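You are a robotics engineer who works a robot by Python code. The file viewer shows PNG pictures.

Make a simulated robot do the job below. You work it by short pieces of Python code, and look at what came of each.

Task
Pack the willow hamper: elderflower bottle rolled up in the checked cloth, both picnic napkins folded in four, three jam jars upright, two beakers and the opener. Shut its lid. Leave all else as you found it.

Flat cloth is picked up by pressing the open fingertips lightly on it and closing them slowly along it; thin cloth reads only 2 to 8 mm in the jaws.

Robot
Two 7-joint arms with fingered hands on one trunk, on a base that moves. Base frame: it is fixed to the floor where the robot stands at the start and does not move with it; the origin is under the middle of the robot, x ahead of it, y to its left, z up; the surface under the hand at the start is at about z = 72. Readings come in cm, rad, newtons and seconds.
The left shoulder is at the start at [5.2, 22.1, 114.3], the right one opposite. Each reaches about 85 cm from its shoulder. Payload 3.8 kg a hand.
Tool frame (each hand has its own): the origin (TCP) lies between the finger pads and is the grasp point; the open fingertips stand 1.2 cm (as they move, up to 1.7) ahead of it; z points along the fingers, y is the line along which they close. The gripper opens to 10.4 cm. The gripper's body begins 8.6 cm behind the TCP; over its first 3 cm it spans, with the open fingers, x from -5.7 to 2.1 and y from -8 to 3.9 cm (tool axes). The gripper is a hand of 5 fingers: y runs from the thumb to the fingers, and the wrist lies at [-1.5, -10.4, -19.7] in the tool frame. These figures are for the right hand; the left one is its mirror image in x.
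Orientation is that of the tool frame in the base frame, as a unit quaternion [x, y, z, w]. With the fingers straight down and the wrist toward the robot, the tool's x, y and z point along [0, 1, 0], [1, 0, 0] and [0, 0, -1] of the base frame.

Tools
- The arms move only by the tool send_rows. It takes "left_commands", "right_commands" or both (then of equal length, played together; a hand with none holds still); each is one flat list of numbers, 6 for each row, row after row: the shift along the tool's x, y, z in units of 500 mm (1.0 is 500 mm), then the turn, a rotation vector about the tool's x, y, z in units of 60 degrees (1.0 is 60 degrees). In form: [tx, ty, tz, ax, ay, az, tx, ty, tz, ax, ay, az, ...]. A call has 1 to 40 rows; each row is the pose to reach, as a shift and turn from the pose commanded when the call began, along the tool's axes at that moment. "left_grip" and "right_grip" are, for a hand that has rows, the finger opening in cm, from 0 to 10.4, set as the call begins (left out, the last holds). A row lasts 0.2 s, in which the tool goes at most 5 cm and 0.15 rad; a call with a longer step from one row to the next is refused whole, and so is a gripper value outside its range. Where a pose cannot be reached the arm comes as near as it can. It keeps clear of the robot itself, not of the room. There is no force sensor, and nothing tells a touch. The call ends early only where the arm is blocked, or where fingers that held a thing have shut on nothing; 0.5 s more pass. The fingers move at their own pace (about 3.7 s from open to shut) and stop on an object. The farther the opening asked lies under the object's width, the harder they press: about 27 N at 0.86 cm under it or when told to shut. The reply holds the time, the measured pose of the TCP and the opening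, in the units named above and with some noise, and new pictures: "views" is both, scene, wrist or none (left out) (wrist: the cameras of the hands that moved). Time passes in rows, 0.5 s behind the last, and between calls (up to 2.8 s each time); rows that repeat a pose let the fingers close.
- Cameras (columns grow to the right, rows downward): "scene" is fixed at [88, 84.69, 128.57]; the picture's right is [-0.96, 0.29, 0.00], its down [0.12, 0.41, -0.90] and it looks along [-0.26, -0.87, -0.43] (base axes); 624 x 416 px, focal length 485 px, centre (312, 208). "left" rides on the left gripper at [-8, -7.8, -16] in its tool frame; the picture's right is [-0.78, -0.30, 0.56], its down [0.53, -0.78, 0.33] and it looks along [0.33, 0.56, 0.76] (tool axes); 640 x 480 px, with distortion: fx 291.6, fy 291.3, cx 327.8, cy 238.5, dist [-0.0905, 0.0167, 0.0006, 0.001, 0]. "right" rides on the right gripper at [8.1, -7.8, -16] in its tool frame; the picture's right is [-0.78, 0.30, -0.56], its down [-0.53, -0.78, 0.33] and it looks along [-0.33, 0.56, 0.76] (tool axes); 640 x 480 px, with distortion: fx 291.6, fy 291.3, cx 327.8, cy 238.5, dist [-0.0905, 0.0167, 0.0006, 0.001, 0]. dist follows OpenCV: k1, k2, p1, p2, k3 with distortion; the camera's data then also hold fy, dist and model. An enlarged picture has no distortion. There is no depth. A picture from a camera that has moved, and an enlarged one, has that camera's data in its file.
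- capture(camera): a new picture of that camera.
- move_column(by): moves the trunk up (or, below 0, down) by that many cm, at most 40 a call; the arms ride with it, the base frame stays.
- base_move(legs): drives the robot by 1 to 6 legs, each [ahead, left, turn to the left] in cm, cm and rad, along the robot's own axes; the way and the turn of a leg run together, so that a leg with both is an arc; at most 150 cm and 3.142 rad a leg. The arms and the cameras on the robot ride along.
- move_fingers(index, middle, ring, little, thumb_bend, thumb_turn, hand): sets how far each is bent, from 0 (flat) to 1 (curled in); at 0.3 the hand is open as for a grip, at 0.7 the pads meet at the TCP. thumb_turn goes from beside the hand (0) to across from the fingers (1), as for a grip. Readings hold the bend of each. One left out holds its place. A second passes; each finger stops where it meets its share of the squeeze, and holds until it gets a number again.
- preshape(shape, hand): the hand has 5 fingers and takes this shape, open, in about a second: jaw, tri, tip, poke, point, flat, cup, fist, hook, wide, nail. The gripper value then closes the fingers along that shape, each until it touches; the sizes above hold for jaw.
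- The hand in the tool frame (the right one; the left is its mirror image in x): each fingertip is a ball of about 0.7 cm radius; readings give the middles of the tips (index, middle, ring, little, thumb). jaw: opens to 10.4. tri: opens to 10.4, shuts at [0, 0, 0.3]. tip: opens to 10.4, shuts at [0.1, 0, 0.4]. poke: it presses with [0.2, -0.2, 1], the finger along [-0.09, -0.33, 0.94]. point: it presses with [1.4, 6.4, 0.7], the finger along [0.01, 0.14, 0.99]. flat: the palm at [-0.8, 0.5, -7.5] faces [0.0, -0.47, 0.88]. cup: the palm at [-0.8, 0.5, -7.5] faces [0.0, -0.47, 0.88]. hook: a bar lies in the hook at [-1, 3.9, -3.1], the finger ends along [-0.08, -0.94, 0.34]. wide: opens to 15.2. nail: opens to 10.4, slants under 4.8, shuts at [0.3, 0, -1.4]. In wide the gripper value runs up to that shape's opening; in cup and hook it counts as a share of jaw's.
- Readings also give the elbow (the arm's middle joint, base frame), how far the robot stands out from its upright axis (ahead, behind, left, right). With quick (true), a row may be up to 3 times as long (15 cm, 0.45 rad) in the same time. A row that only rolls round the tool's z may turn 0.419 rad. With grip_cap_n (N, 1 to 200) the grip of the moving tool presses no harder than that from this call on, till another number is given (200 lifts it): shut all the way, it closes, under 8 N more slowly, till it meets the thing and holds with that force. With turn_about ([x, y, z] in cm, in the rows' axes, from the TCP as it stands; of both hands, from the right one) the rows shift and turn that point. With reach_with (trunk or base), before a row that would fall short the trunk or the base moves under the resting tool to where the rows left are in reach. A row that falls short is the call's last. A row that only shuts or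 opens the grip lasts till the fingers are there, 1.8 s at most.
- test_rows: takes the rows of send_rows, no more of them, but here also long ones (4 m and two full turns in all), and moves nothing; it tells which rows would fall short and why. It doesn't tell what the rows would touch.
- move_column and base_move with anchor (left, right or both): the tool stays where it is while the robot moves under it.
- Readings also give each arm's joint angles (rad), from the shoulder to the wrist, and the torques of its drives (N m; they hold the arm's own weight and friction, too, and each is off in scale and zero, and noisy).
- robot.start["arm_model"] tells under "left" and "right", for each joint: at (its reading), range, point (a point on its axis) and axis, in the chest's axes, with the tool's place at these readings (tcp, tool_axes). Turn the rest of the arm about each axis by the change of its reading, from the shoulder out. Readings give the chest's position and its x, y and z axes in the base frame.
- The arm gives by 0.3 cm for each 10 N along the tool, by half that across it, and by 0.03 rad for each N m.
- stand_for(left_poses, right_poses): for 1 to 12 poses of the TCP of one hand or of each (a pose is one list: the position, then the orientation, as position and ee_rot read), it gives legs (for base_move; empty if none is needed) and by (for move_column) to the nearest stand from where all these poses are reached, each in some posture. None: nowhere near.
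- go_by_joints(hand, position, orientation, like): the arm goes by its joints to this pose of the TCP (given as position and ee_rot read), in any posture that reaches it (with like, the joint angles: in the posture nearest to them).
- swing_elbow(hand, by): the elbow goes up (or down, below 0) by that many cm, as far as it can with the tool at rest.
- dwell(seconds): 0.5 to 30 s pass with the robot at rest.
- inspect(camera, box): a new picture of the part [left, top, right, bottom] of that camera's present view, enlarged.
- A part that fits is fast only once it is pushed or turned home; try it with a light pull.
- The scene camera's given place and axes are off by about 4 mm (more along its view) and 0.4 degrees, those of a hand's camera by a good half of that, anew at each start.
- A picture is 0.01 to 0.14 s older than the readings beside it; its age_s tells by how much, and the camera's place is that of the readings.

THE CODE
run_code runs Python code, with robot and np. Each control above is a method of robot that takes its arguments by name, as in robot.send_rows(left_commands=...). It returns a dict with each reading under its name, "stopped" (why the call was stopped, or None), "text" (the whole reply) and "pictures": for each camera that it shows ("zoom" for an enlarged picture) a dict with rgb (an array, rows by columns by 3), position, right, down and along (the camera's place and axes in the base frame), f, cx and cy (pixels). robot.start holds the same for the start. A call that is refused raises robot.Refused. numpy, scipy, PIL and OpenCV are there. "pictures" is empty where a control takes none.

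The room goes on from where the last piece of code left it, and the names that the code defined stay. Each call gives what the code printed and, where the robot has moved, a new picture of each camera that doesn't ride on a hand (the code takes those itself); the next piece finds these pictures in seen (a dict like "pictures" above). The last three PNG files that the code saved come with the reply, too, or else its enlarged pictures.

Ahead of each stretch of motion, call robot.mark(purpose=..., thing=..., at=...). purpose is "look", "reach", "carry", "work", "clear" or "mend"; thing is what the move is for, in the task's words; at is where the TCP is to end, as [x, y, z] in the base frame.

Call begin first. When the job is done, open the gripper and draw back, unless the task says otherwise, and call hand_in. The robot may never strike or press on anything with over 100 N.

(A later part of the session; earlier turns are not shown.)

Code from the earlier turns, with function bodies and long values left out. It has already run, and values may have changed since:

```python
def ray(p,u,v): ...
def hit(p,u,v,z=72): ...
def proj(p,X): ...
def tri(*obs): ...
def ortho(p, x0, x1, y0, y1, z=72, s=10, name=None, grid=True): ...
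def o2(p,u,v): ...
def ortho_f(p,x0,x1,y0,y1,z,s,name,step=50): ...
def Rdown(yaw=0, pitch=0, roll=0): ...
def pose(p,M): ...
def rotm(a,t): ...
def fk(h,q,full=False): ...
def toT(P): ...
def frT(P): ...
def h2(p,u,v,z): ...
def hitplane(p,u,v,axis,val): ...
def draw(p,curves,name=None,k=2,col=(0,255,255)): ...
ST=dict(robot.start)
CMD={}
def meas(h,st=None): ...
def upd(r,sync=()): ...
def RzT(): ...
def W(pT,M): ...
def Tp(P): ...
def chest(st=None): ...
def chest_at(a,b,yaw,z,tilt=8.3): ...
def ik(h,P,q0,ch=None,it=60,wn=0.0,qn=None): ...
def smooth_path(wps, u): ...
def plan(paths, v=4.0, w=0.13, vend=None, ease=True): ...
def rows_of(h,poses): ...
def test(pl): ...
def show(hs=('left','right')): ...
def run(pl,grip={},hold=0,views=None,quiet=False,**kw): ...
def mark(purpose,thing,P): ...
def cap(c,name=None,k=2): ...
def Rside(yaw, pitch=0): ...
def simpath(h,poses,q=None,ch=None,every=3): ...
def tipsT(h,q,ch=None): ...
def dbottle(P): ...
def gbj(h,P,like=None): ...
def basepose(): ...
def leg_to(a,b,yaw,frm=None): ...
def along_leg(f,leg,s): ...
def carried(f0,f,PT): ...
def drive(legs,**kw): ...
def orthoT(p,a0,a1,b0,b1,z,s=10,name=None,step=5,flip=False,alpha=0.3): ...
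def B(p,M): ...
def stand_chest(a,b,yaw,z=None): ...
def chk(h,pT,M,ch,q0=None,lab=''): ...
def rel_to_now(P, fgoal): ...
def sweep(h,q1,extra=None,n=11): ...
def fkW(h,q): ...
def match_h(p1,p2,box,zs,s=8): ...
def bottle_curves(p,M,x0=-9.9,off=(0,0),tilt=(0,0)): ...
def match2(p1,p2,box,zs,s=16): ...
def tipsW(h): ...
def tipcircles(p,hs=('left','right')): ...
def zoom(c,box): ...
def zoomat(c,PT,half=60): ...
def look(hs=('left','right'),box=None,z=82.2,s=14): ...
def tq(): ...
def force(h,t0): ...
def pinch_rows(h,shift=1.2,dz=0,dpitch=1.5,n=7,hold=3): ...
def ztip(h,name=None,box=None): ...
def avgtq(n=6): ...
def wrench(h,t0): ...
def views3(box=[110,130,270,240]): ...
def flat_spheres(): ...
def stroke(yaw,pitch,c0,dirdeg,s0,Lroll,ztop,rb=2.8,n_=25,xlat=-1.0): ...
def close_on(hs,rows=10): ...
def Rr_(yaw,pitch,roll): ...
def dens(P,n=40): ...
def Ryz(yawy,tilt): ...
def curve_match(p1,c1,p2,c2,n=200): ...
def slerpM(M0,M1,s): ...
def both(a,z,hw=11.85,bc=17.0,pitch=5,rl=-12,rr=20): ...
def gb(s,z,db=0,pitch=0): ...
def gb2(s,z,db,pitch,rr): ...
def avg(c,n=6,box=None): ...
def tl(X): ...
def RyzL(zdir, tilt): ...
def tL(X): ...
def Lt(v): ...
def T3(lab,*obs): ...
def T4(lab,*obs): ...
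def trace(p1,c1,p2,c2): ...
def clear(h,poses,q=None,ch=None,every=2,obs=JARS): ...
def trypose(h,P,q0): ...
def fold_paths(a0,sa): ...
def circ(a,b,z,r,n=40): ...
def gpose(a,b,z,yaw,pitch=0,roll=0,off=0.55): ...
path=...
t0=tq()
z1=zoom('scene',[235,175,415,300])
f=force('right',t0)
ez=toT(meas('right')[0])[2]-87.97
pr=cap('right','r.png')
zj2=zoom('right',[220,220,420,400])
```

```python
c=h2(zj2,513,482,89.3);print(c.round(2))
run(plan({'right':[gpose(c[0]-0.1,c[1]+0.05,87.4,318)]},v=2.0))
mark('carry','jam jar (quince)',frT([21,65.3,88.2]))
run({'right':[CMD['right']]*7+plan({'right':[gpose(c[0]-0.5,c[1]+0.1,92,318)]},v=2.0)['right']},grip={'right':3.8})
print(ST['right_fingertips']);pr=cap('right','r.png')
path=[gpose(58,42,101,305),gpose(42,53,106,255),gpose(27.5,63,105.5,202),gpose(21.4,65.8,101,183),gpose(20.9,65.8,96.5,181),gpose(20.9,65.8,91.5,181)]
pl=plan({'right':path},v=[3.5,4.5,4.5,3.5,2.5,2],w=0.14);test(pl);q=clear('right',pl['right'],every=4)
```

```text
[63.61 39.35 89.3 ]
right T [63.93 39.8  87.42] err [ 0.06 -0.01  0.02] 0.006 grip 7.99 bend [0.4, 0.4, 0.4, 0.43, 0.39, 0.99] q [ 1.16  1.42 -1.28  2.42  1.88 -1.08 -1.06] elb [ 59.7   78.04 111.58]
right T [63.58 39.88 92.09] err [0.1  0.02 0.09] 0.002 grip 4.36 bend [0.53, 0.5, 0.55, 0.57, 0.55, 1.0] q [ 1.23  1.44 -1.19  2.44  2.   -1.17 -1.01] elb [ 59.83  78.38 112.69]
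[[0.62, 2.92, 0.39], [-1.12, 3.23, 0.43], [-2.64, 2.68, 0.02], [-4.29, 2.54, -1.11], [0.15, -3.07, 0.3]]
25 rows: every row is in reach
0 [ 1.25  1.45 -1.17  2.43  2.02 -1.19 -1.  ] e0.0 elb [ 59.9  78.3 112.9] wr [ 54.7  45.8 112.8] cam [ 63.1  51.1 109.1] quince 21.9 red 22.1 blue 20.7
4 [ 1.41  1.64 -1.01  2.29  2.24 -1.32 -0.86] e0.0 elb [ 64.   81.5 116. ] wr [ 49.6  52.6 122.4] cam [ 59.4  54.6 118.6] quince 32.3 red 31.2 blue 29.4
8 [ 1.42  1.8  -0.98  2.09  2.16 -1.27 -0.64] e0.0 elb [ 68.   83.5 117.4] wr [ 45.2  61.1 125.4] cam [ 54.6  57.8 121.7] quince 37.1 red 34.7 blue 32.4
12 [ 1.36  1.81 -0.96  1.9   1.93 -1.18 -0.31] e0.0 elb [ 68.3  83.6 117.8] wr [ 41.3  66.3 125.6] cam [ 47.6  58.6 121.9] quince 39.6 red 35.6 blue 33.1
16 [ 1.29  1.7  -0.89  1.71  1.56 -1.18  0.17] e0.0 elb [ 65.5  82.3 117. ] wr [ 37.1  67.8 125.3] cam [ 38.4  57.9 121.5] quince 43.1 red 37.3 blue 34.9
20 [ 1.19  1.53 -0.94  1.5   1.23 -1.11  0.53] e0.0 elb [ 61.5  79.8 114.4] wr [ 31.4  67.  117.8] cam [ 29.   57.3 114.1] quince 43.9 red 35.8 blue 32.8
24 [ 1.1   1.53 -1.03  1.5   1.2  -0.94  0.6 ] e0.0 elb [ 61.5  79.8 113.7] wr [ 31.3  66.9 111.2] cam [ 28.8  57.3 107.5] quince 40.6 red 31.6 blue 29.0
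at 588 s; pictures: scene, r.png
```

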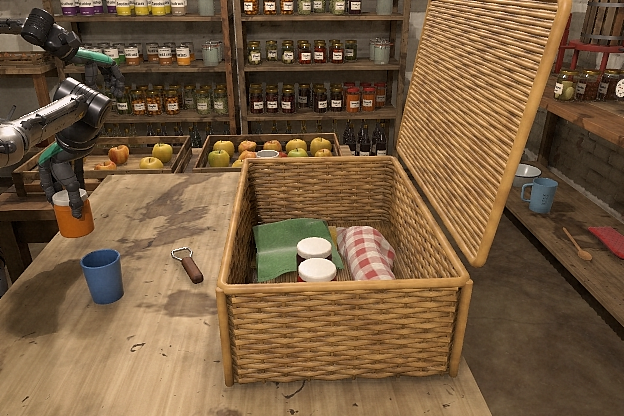

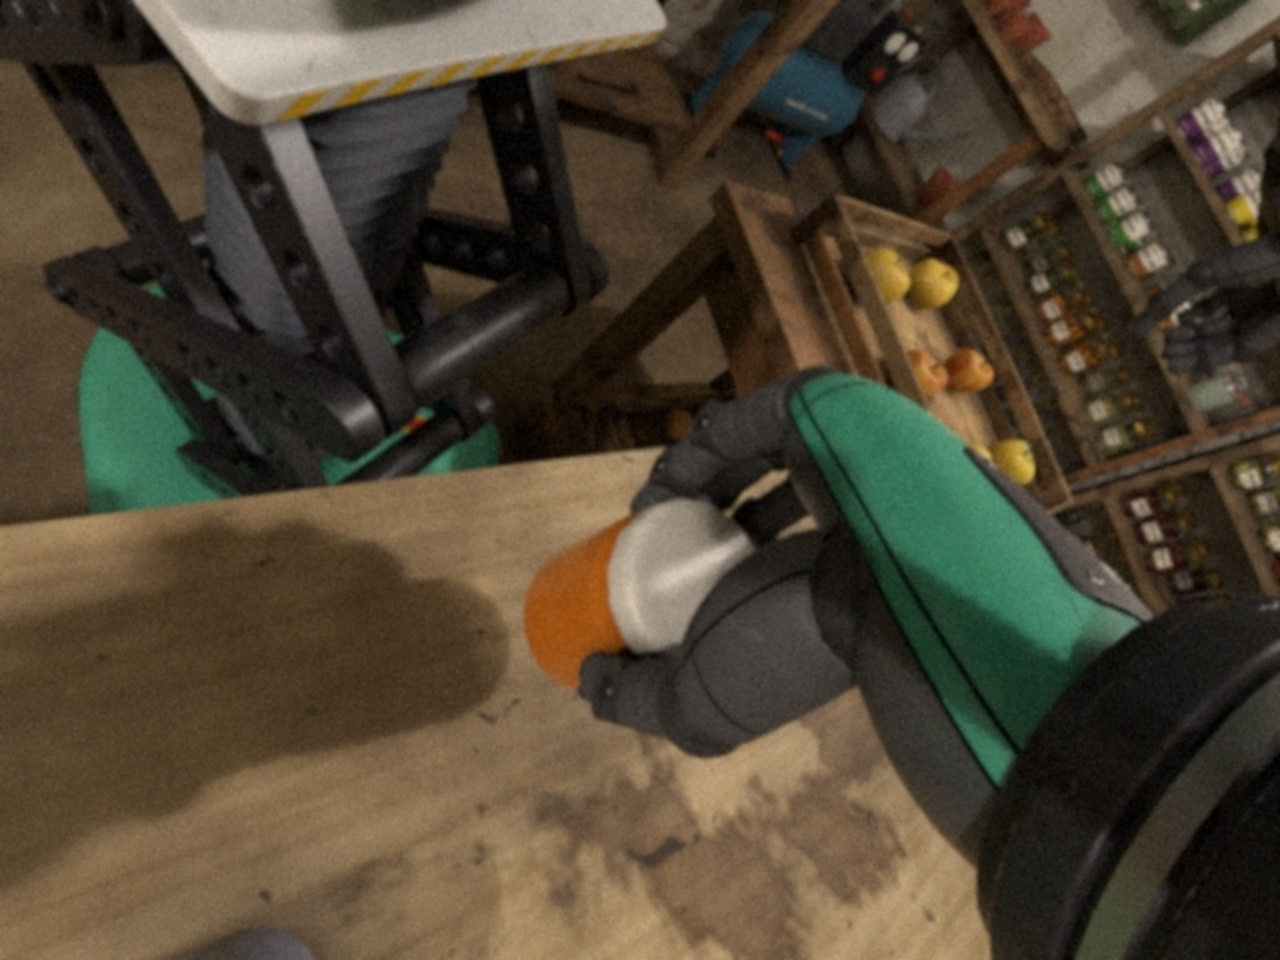

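```python
path=[gpose(58,42,101,305),gpose(42,53,106,255),gpose(27.5,63,105.5,202),gpose(21.4,65.9,101,183),gpose(20.9,65.95,96.5,181),gpose(20.9,65.95,91.5,181)]
run(plan({'right':path},v=[3.5,4.5,4.5,3.5,2.5,2],w=0.14));t0=tq()
z1=zoom('scene',[215,145,435,320]);draw(z1,[],'z0.png'); pr=cap('right','r.png')
```

```text
right T [20.95 65.44 91.48] err [ 0.04  0.04 -0.02] 0.000 grip 4.39 bend [0.54, 0.51, 0.56, 0.57, 0.55, 1.0] q [ 1.11  1.53 -1.04  1.51  1.21 -0.94  0.6 ] elb [ 61.66  79.9  113.8 ]
at 593 s; pictures: scene, z0.png, r.png
```

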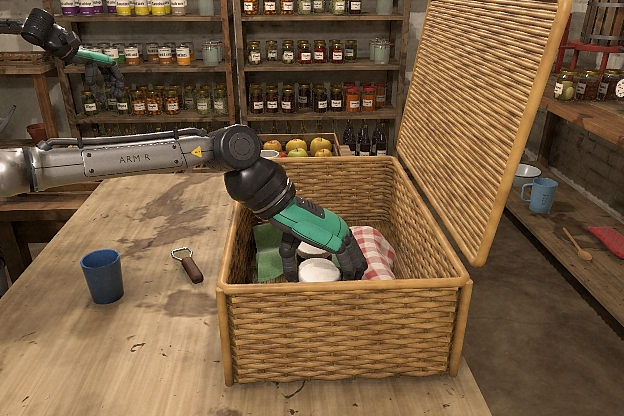

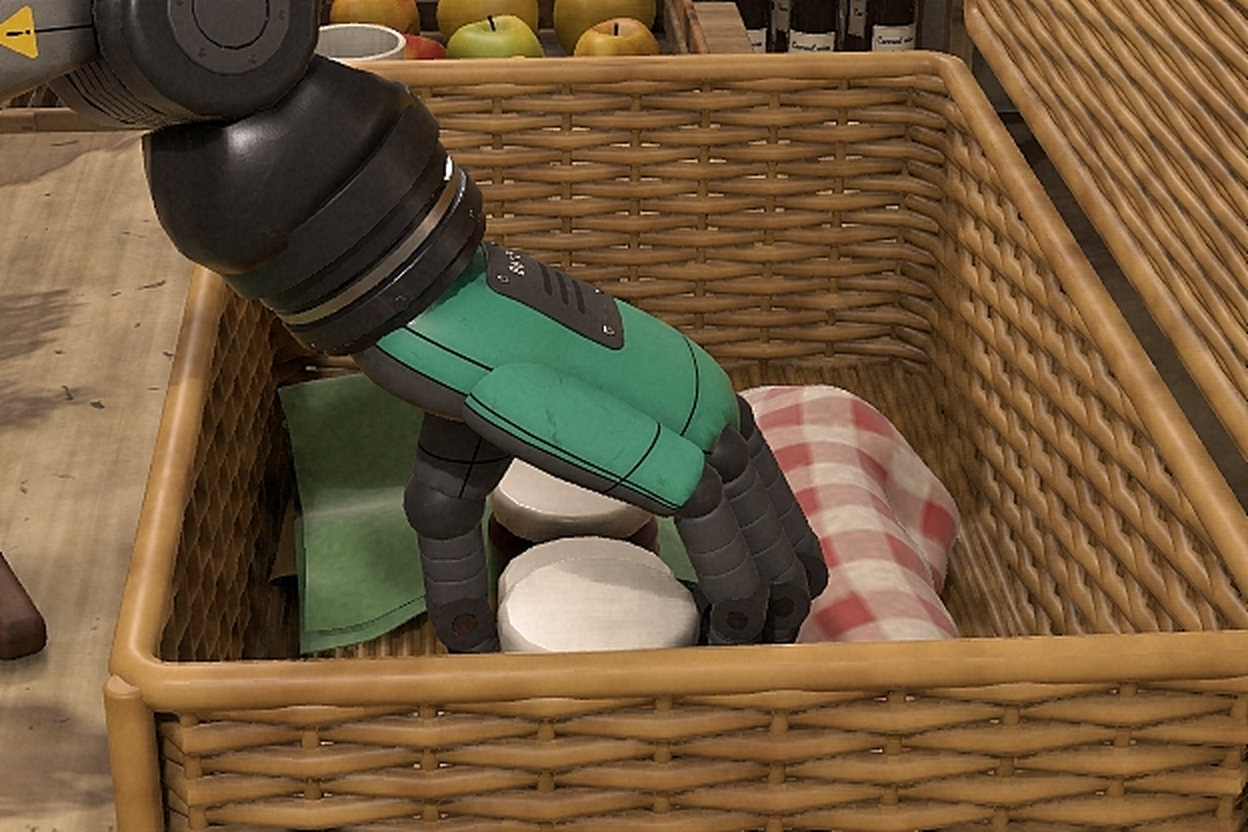

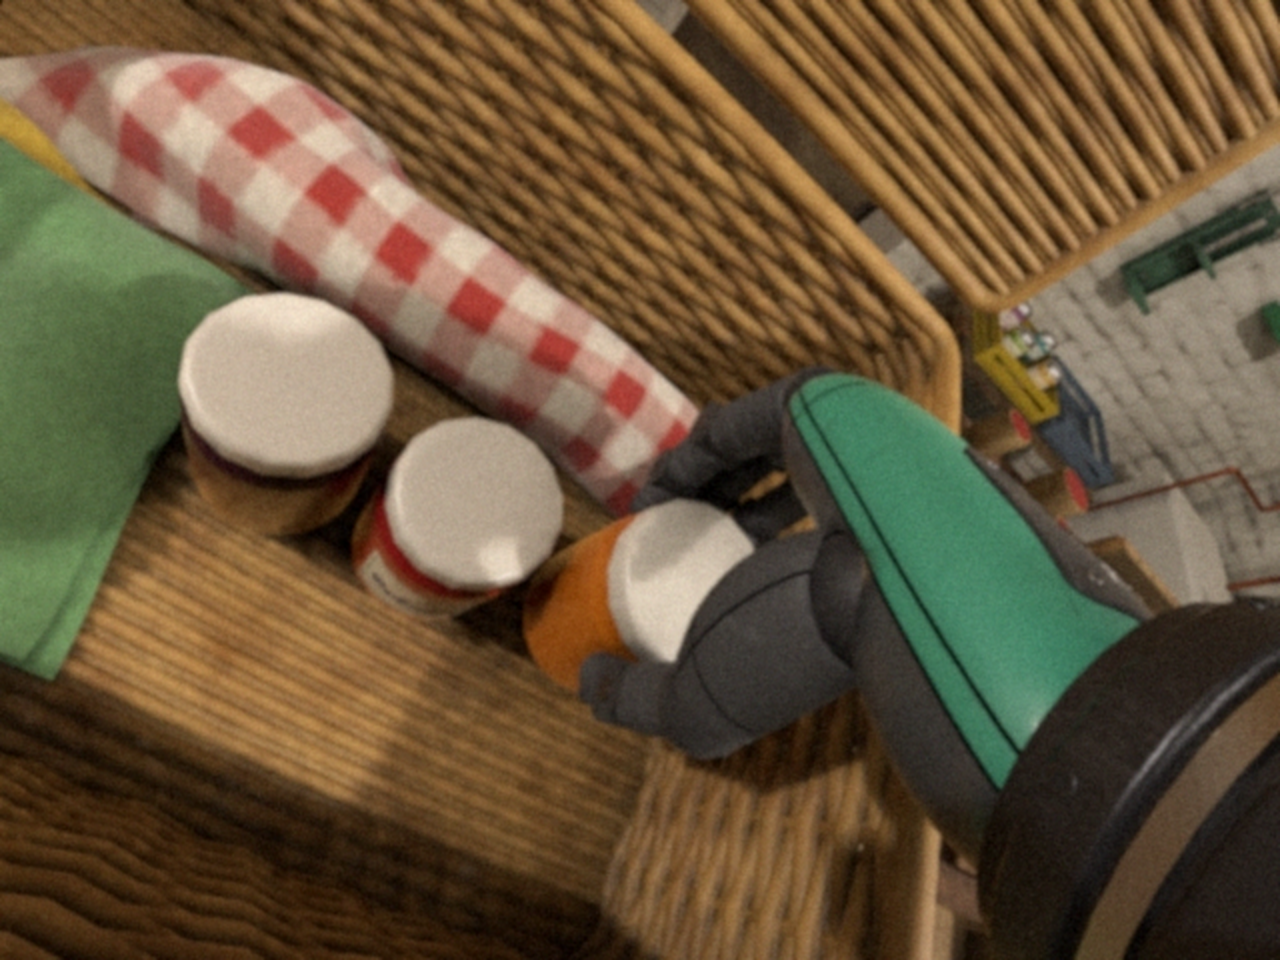

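```python
run(plan({'right':[gpose(20.9,65.9,89.2,181),gpose(20.9,65.9,87.95,181)]},v=[1.5,0.6]));f=force('right',t0);print(f.round(1))
ez=toT(meas('right')[0])[2]-87.95
if 0.18<ez<0.6:
    mark('clear','jam jar (quince)',frT([24,64,102]))
    run({'right':[gpose(20.9,65.9,88.1,181)]*4+plan({'right':[gpose(21,65.8,93,181),gpose(24,64.5,101.5,190)]},v=[1.8,3.5])['right']},grip={'right':7.0})
    pr=cap('right','r.png')
```

```text
right T [21.   65.4  88.16] err [0.09 0.05 0.21] 0.001 grip 4.39 bend [0.54, 0.51, 0.56, 0.57, 0.55, 1.0] q [ 1.06  1.52 -1.07  1.49  1.18 -0.85  0.64] elb [ 61.4   79.66 113.19]
[-3.9 -1.3  2.2]
right T [ 24.22  63.99 101.53] err [0.13 0.03 0.03] 0.003 grip 7.06 bend [0.43, 0.43, 0.43, 0.44, 0.43, 0.99] q [ 1.19  1.63 -0.89  1.63  1.37 -1.12  0.4 ] elb [ 63.71  81.29 115.99]
at 597 s; pictures: scene, r.png
```

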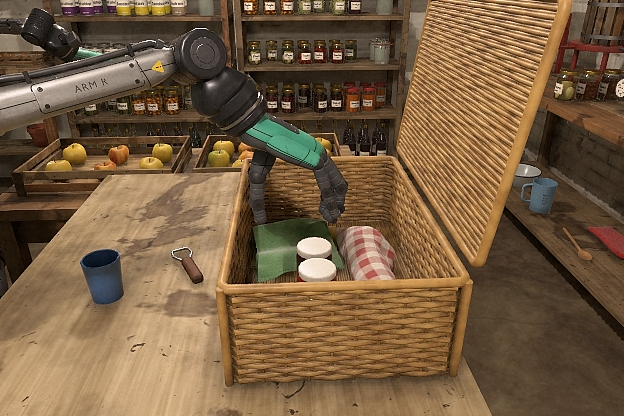

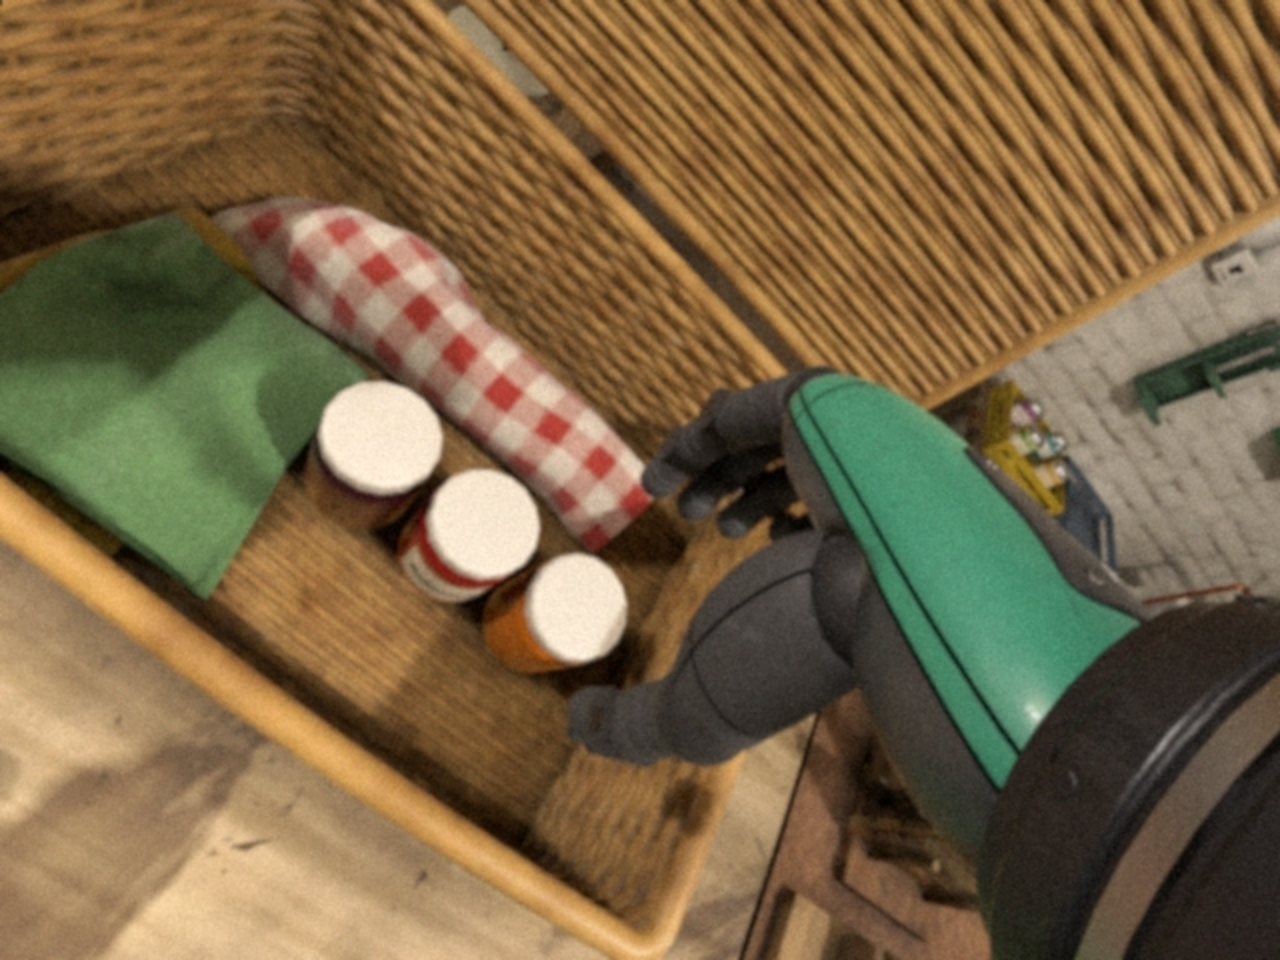

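```python
print([h2(pr,*uv,90.1).round(1) for uv in [(380,435),(484,523),(578,607)]],'front rim',[h2(pr,*uv,97.3).round(1) for uv in [(10,478),(300,703),(630,925)]],'end rim',[h2(pr,*uv,97.3).round(1) for uv in [(662,915),(715,790)]],'floor',[h2(pr,*uv,82.8).round(1) for uv in [(528,835),(570,765)]])
pl=plan({'right':[gpose(37,60.5,102,228),gpose(50,54.5,99,272,0,-3),gpose(54.6,53.1,94,282,0,-3,0.7)]},v=[4.5,4.5,2.5],w=0.14);test(pl)
mark('reach','beaker (blue)',frT([55.3,53.2,88.3]))
run(pl,grip={'right':7.8})
pr=cap('right','r.png');zj2=zoom('right',[220,220,420,400])
draw(zj2,[circ(54.7,53.1,89.1,3),circ(54.7,53.1,82,2.3)],'z0.png')
zs=zoom('scene',[60,225,220,315]);draw(zs,[circ(54.2,52.7,89.1,3),circ(54.2,52.7,82,2.3)],'z1.png')
```

```text
[array([21.1, 53. , 90.1]), array([21.1, 59.5, 90.1]), array([21.4, 66. , 90.1])] front rim [array([32.2, 48.5, 97.3]), array([32.4, 58.2, 97.3]), array([32.5, 71.4, 97.3])] end rim [array([31.7, 72.5, 97.3]), array([27. , 72.7, 97.3])] floor [array([30.8, 72.9, 82.8]), array([26.4, 73.1, 82.8])]
15 rows: every row is in reach
right T [55.44 53.18 94.01] err [ 0.16 -0.06  0.05] 0.002 grip 7.89 bend [0.4, 0.4, 0.4, 0.4, 0.39, 0.99] q [ 1.42  2.12 -1.38  2.43  2.19 -1.03 -1.15] elb [ 76.67  85.56 118.79]
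at 601 s; pictures: scene, r.png, z0.png, z1.png
```

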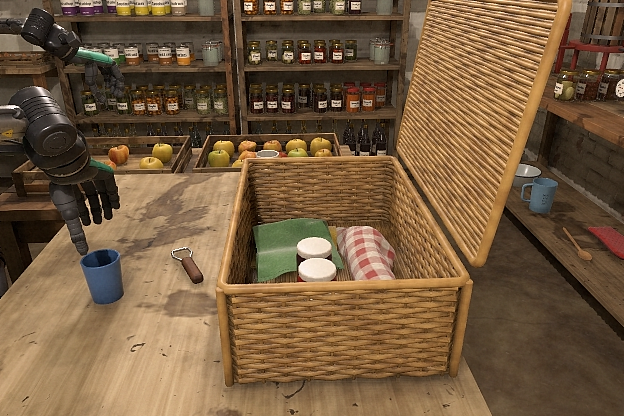

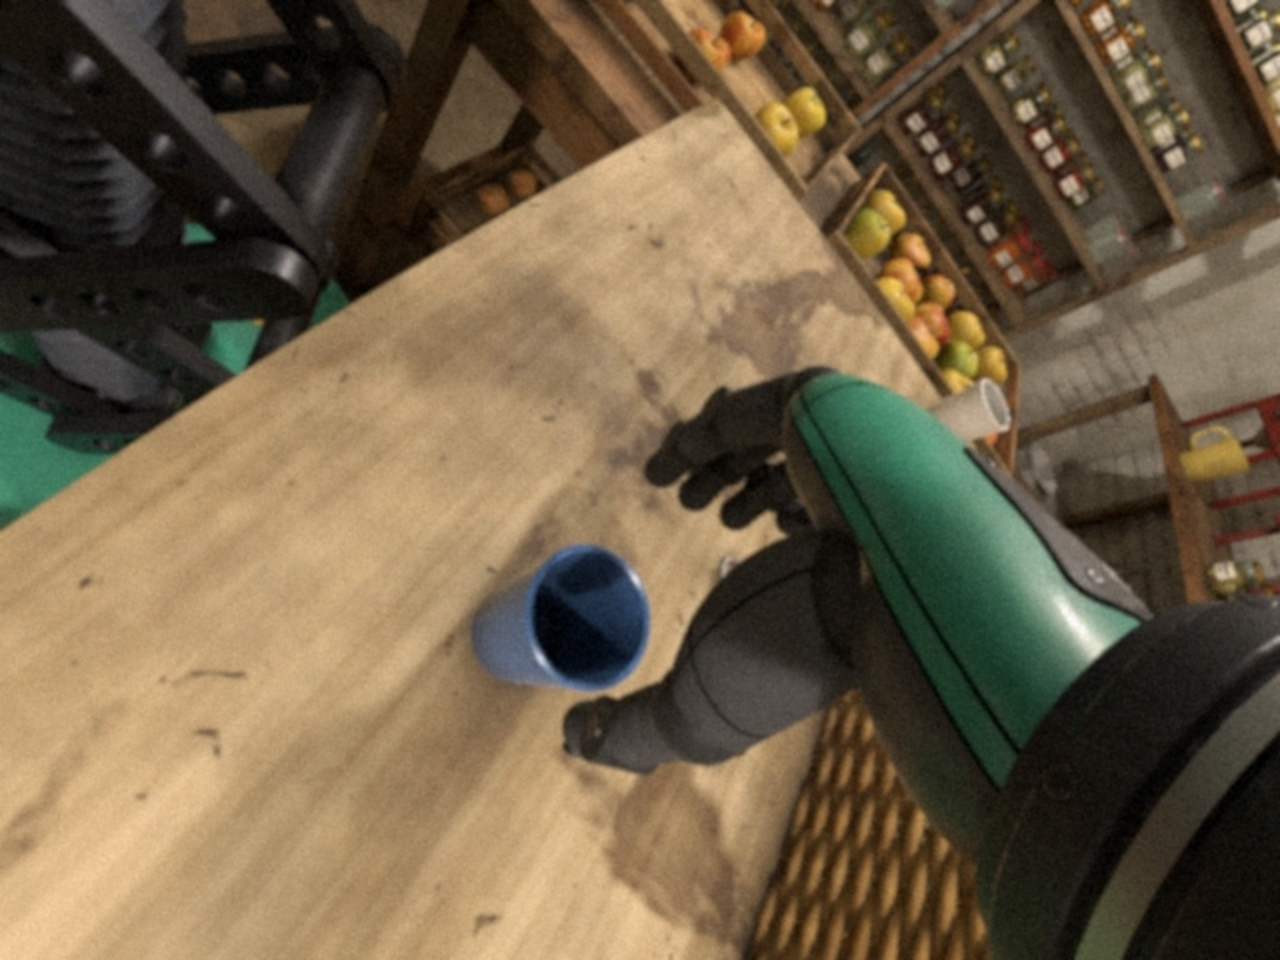

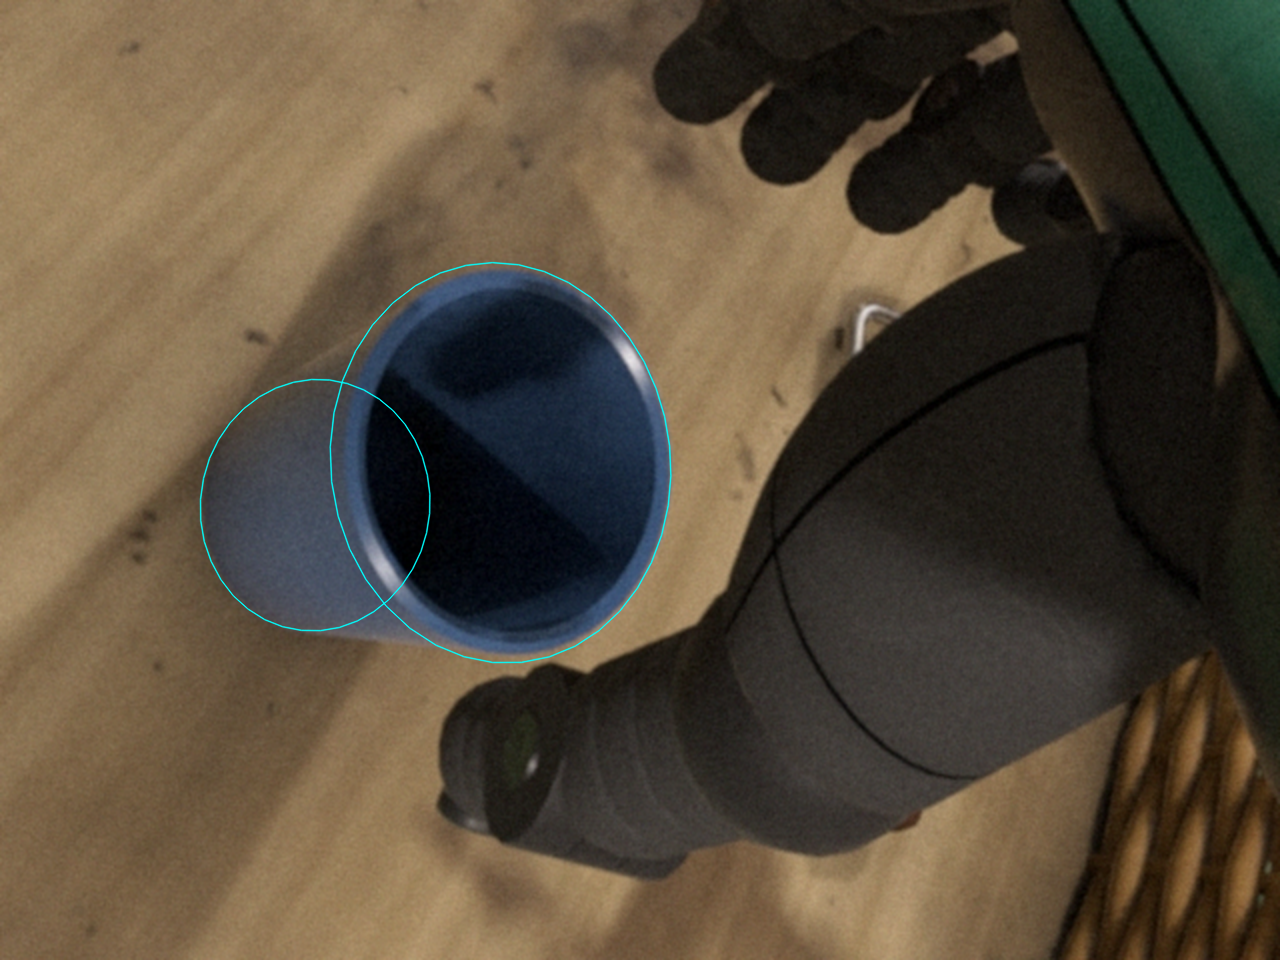

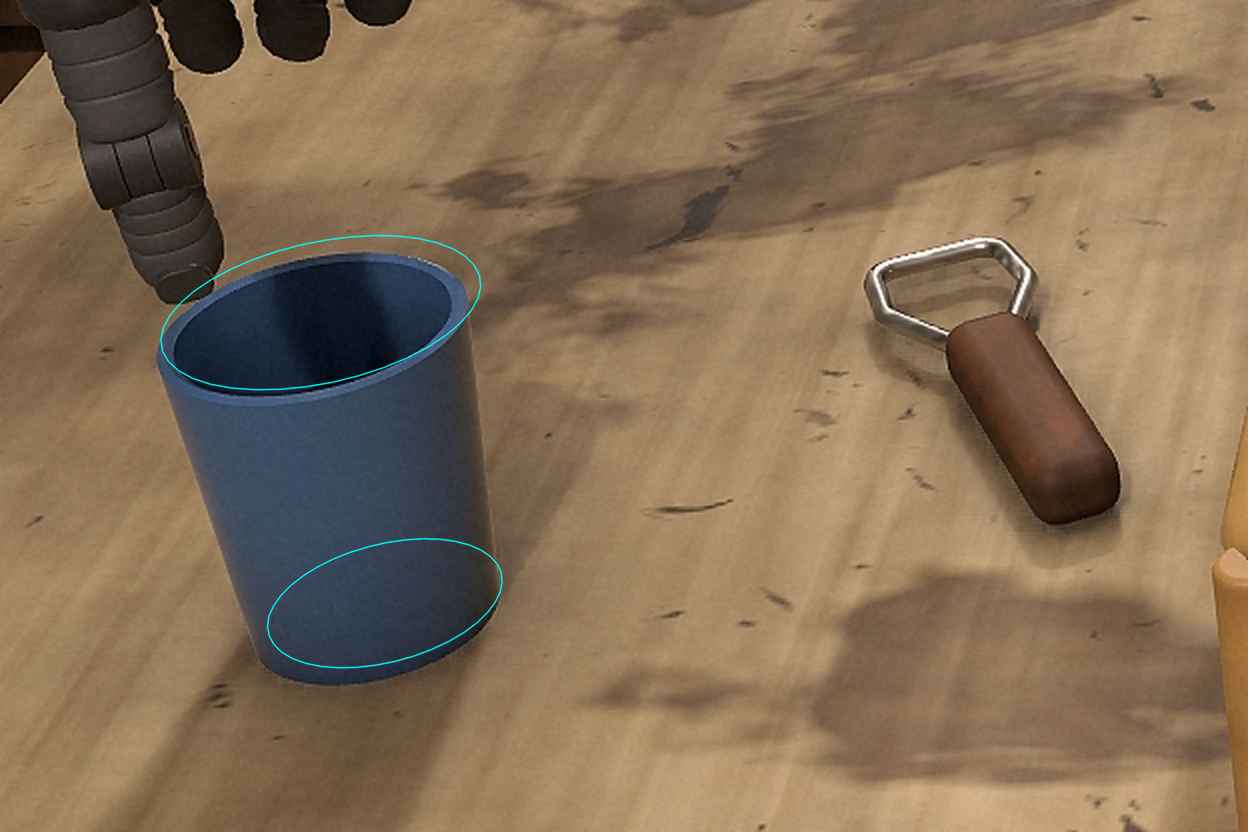

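```python
c=h2(zj2,507,461,89.1);print(c.round(2))
gb=lambda a,b,z,yaw,pitch=0: gpose(a,b,z,yaw,pitch,-3,0.7)
run(plan({'right':[gb(c[0]-0.13,c[1]+0.03,88.15,282)]},v=2.0))
mark('carry','beaker (blue)',frT([28.5,65,89]))
run({'right':[CMD['right']]*7+plan({'right':[gb(c[0]-0.5,c[1],93,282)]},v=2.0)['right']},grip={'right':3.9})
print(ST['right_fingertips']);pr=cap('right','r.png');zs=zoom('scene',[50,180,210,315]);draw(zs,[],'z1.png')
path=[gb(49.5,55,102,281),gb(40,60,106.5,279),gb(30.5,64.3,106,277),gb(27.9,65,101.5,276),gb(27.8,65,97,276),gb(27.8,65,92.5,276)]
pl=plan({'right':path},v=[3.5,4.5,4.5,3.5,2.5,2],w=0.14);test(pl);q=clear('right',pl['right'],every=4)
```

```text
[54.71 53.25 89.1 ]
right T [55.41 53.37 88.14] err [ 0.15 -0.06  0.03] 0.005 grip 7.89 bend [0.4, 0.4, 0.4, 0.4, 0.39, 0.99] q [ 1.34  2.07 -1.53  2.4   2.1  -0.87 -1.24] elb [ 74.98  85.36 118.8 ]
right T [55.05 53.41 93.02] err [0.15 0.01 0.06] 0.002 grip 4.22 bend [0.57, 0.52, 0.54, 0.6, 0.55, 1.0] q [ 1.39  2.11 -1.4   2.41  2.18 -1.01 -1.18] elb [ 76.29  85.46 119.  ]
[[0.58, 2.42, 0.4], [-1.08, 2.97, 0.33], [-2.79, 2.8, -0.04], [-4.32, 2.29, -1.21], [0.01, -3.18, 0.26]]
16 rows: every row is in reach
0 [ 1.4   2.1  -1.37  2.39  2.2  -1.04 -1.17] e0.0 elb [ 76.1  85.5 118.9] wr [ 52.   63.5 113.7] cam [ 61.8  62.9 109.5] quince 29.3 red 27.8 blue 22.5
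4 [ 1.47  1.93 -1.09  2.04  2.31 -1.39 -1.1 ] e0.0 elb [ 71.6  84.7 117.8] wr [ 44.6  66.9 124.1] cam [ 54.4  66.  119.9] quince 40.0 red 36.9 blue 32.3
8 [ 1.47  1.51 -0.96  1.27  2.08 -1.73 -1.29] e0.0 elb [ 61.   79.5 115.1] wr [ 30.3  74.4 125.9] cam [ 40.   72.9 121.7] quince 45.8 red 43.2 blue 35.7
12 [ 1.32  1.44 -1.04  1.11  2.11 -1.57 -1.49] e0.0 elb [ 59.6  78.2 113.5] wr [ 26.9  75.4 116.4] cam [ 36.6  73.8 112.2] quince 43.9 red 39.9 blue 33.1
15 [ 1.24  1.44 -1.08  1.11  2.16 -1.47 -1.55] e0.0 elb [ 59.7  78.3 112.9] wr [ 26.9  75.4 112.2] cam [ 36.6  73.8 108. ] quince 43.7 red 37.7 blue 30.7
at 606 s; pictures: scene, r.png, z1.png
```

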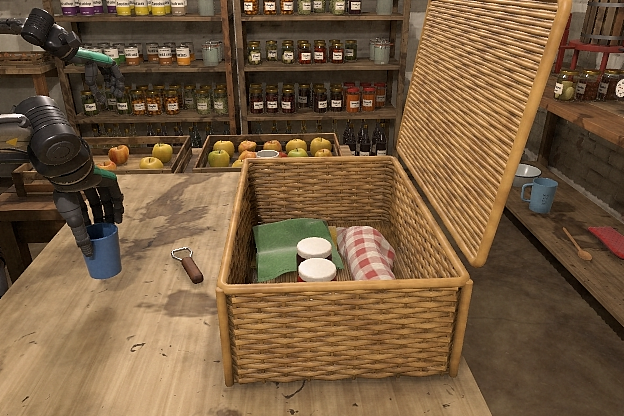

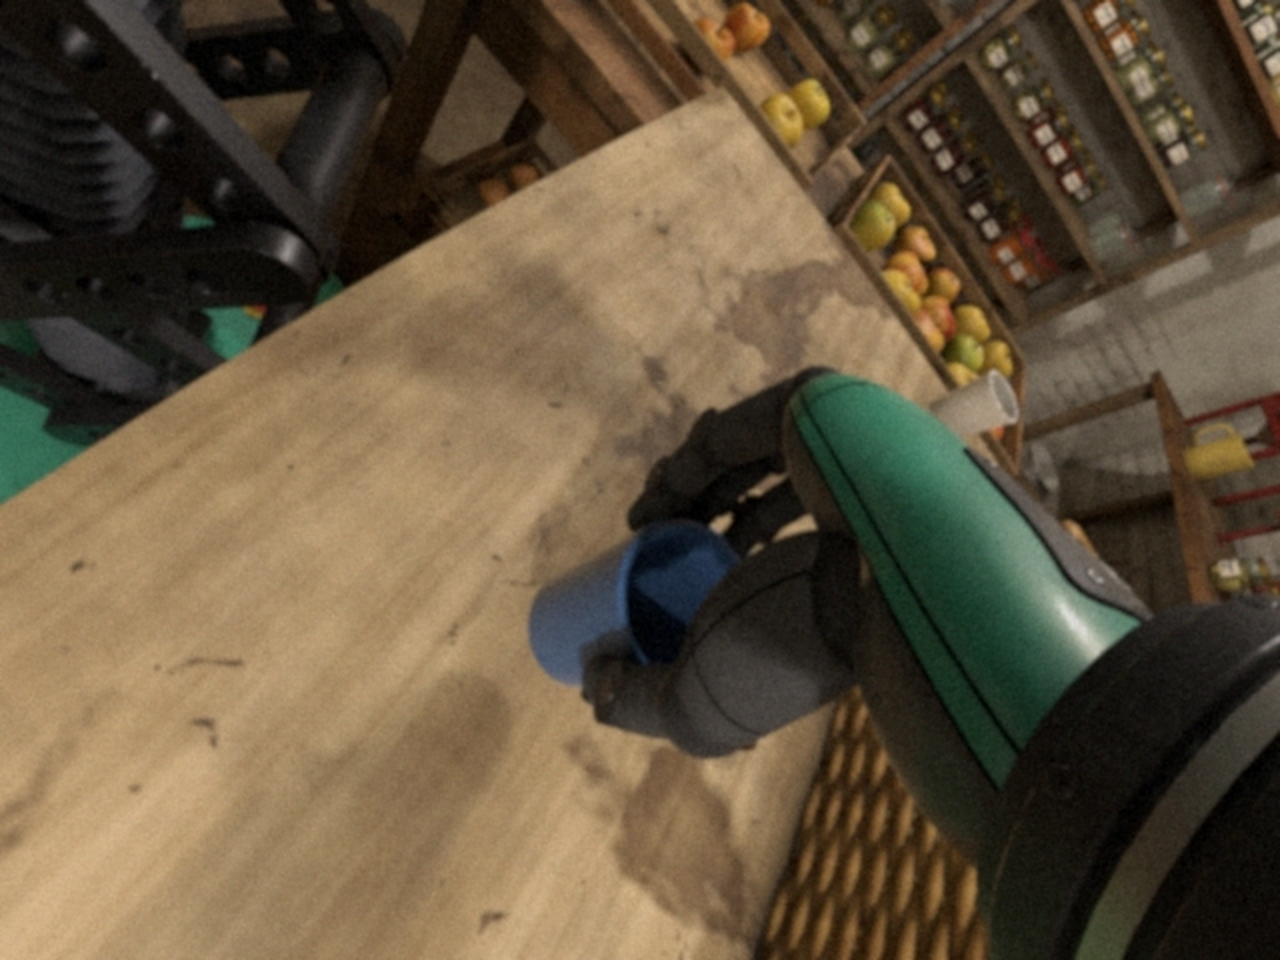

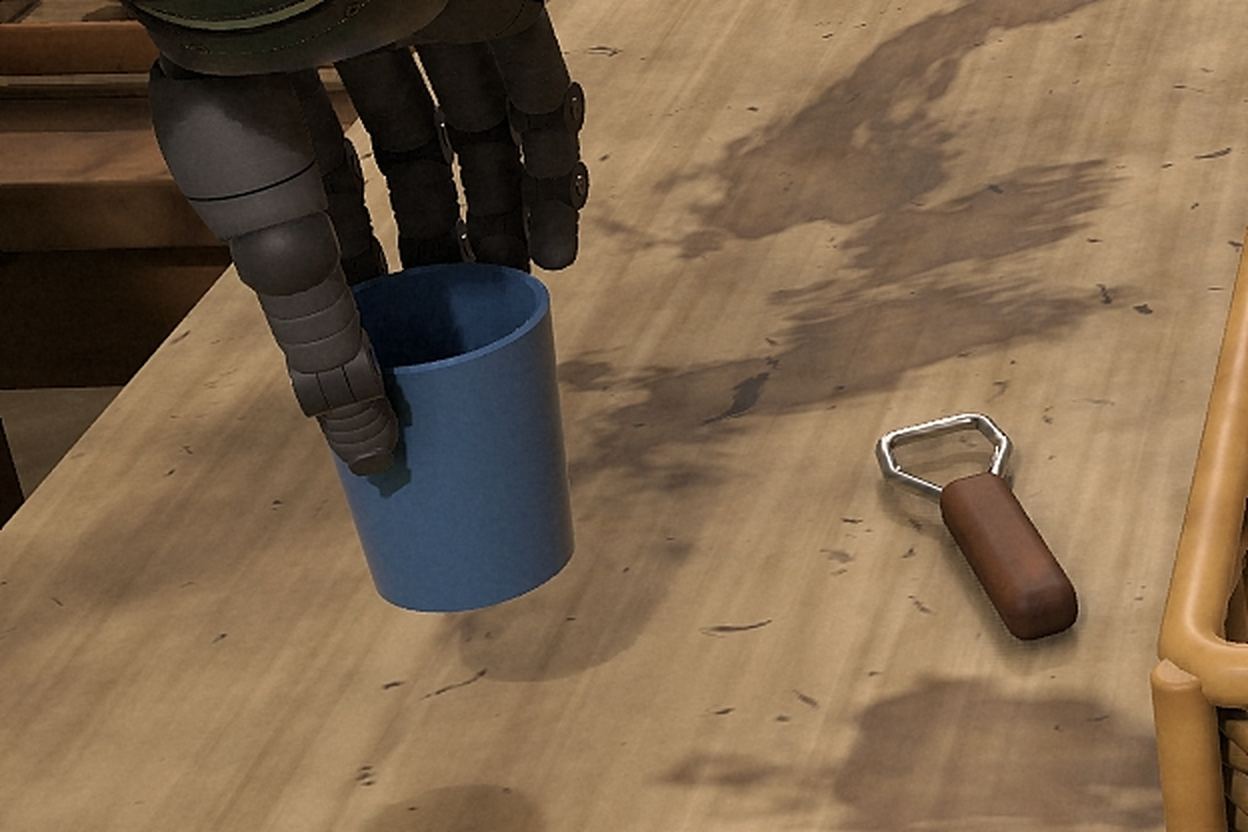

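```python
def fitc(idx=(0,1,2,4)):
    t=np.array(ST['right_fingertips'])[list(idx),:2];A=np.c_[2*t,np.ones(len(t))];s=np.linalg.lstsq(A,(t**2).sum(1),rcond=None)[0];return s[:2],np.sqrt(s[2]+s[:2]@s[:2])
print(fitc())
p0,M0=meas('right');zj2=zoom('right',[220,220,420,400]);zt=toT(p0)[2]
cc=toT(p0+M0@np.array([-1.2,-0.25,0]));print(cc)
draw(zj2,[circ(cc[0],cc[1],zt+0.96,2.87),circ(cc[0],cc[1],zt-6.14,2.3)],'z0.png')
```

```text
(array([-1.43, -0.23]), np.float64(3.2870993671047306))
[53.82 53.41 93.08]
at 606 s; pictures: z0.png
```

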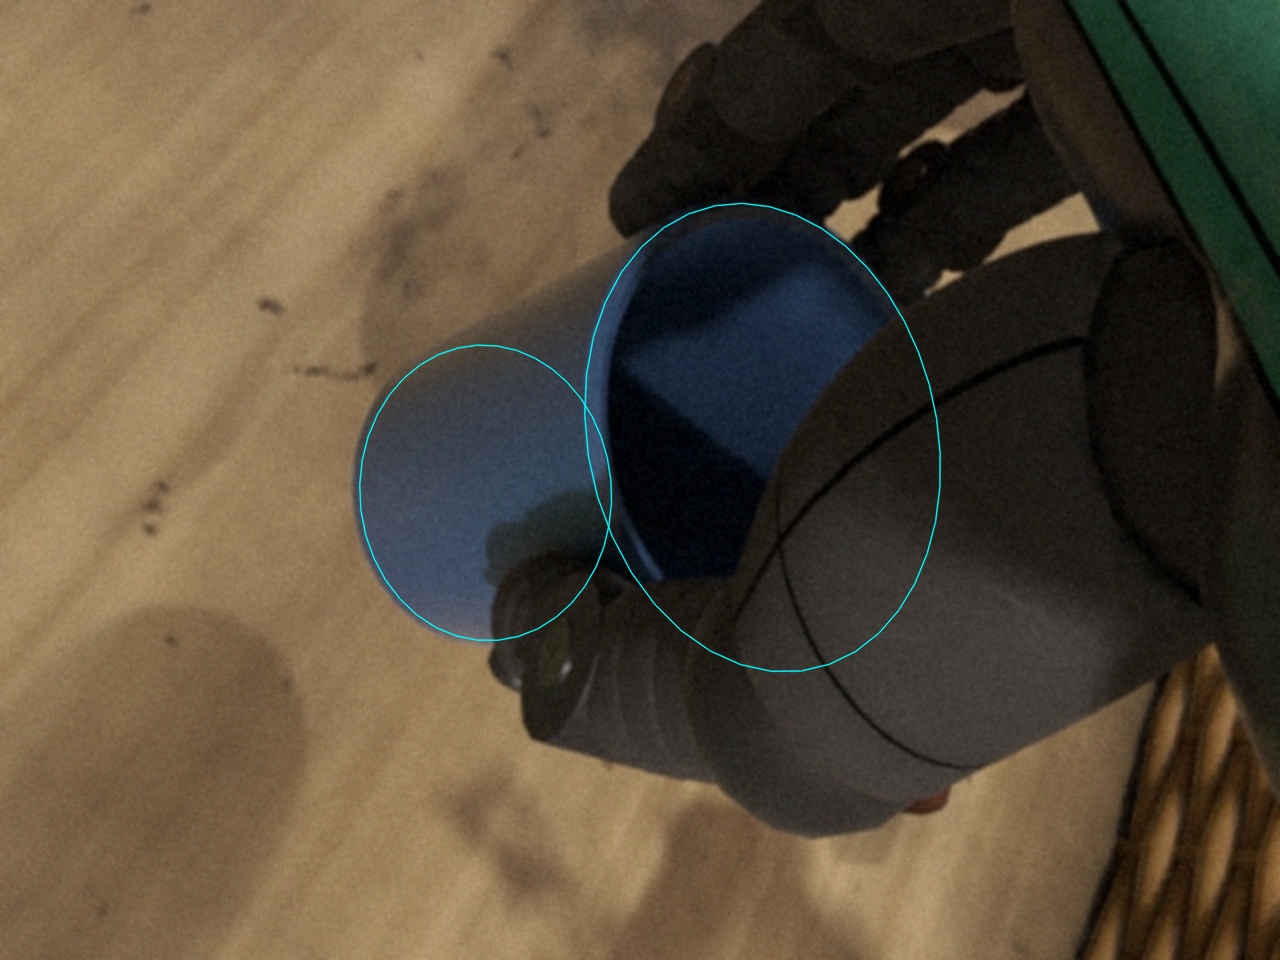

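```python
gb=lambda a,b,z,yaw,pitch=0,off=1.2: gpose(a,b,z,yaw,pitch,-3,off)
path=[gb(49,55,102,281),gb(39.5,60,106.5,279),gb(30.2,64.1,106,277),gb(27.6,64.7,101.5,276),gb(27.45,64.7,97,276),gb(27.45,64.7,92.5,276)]
run(plan({'right':path},v=[3.5,4.5,4.5,3.5,2.5,2],w=0.14));t0=tq()
z1=zoom('scene',[165,125,405,320]);draw(z1,[],'z0.png'); pr=cap('right','r.png')
```

```text
right T [28.74 64.87 92.4 ] err [ 0.1   0.04 -0.04] 0.005 grip 4.22 bend [0.57, 0.52, 0.54, 0.6, 0.55, 1.0] q [ 1.28  1.45 -1.14  1.13  2.17 -1.46 -1.55] elb [ 59.89  78.51 113.11]
at 609 s; pictures: scene, z0.png, r.png
```

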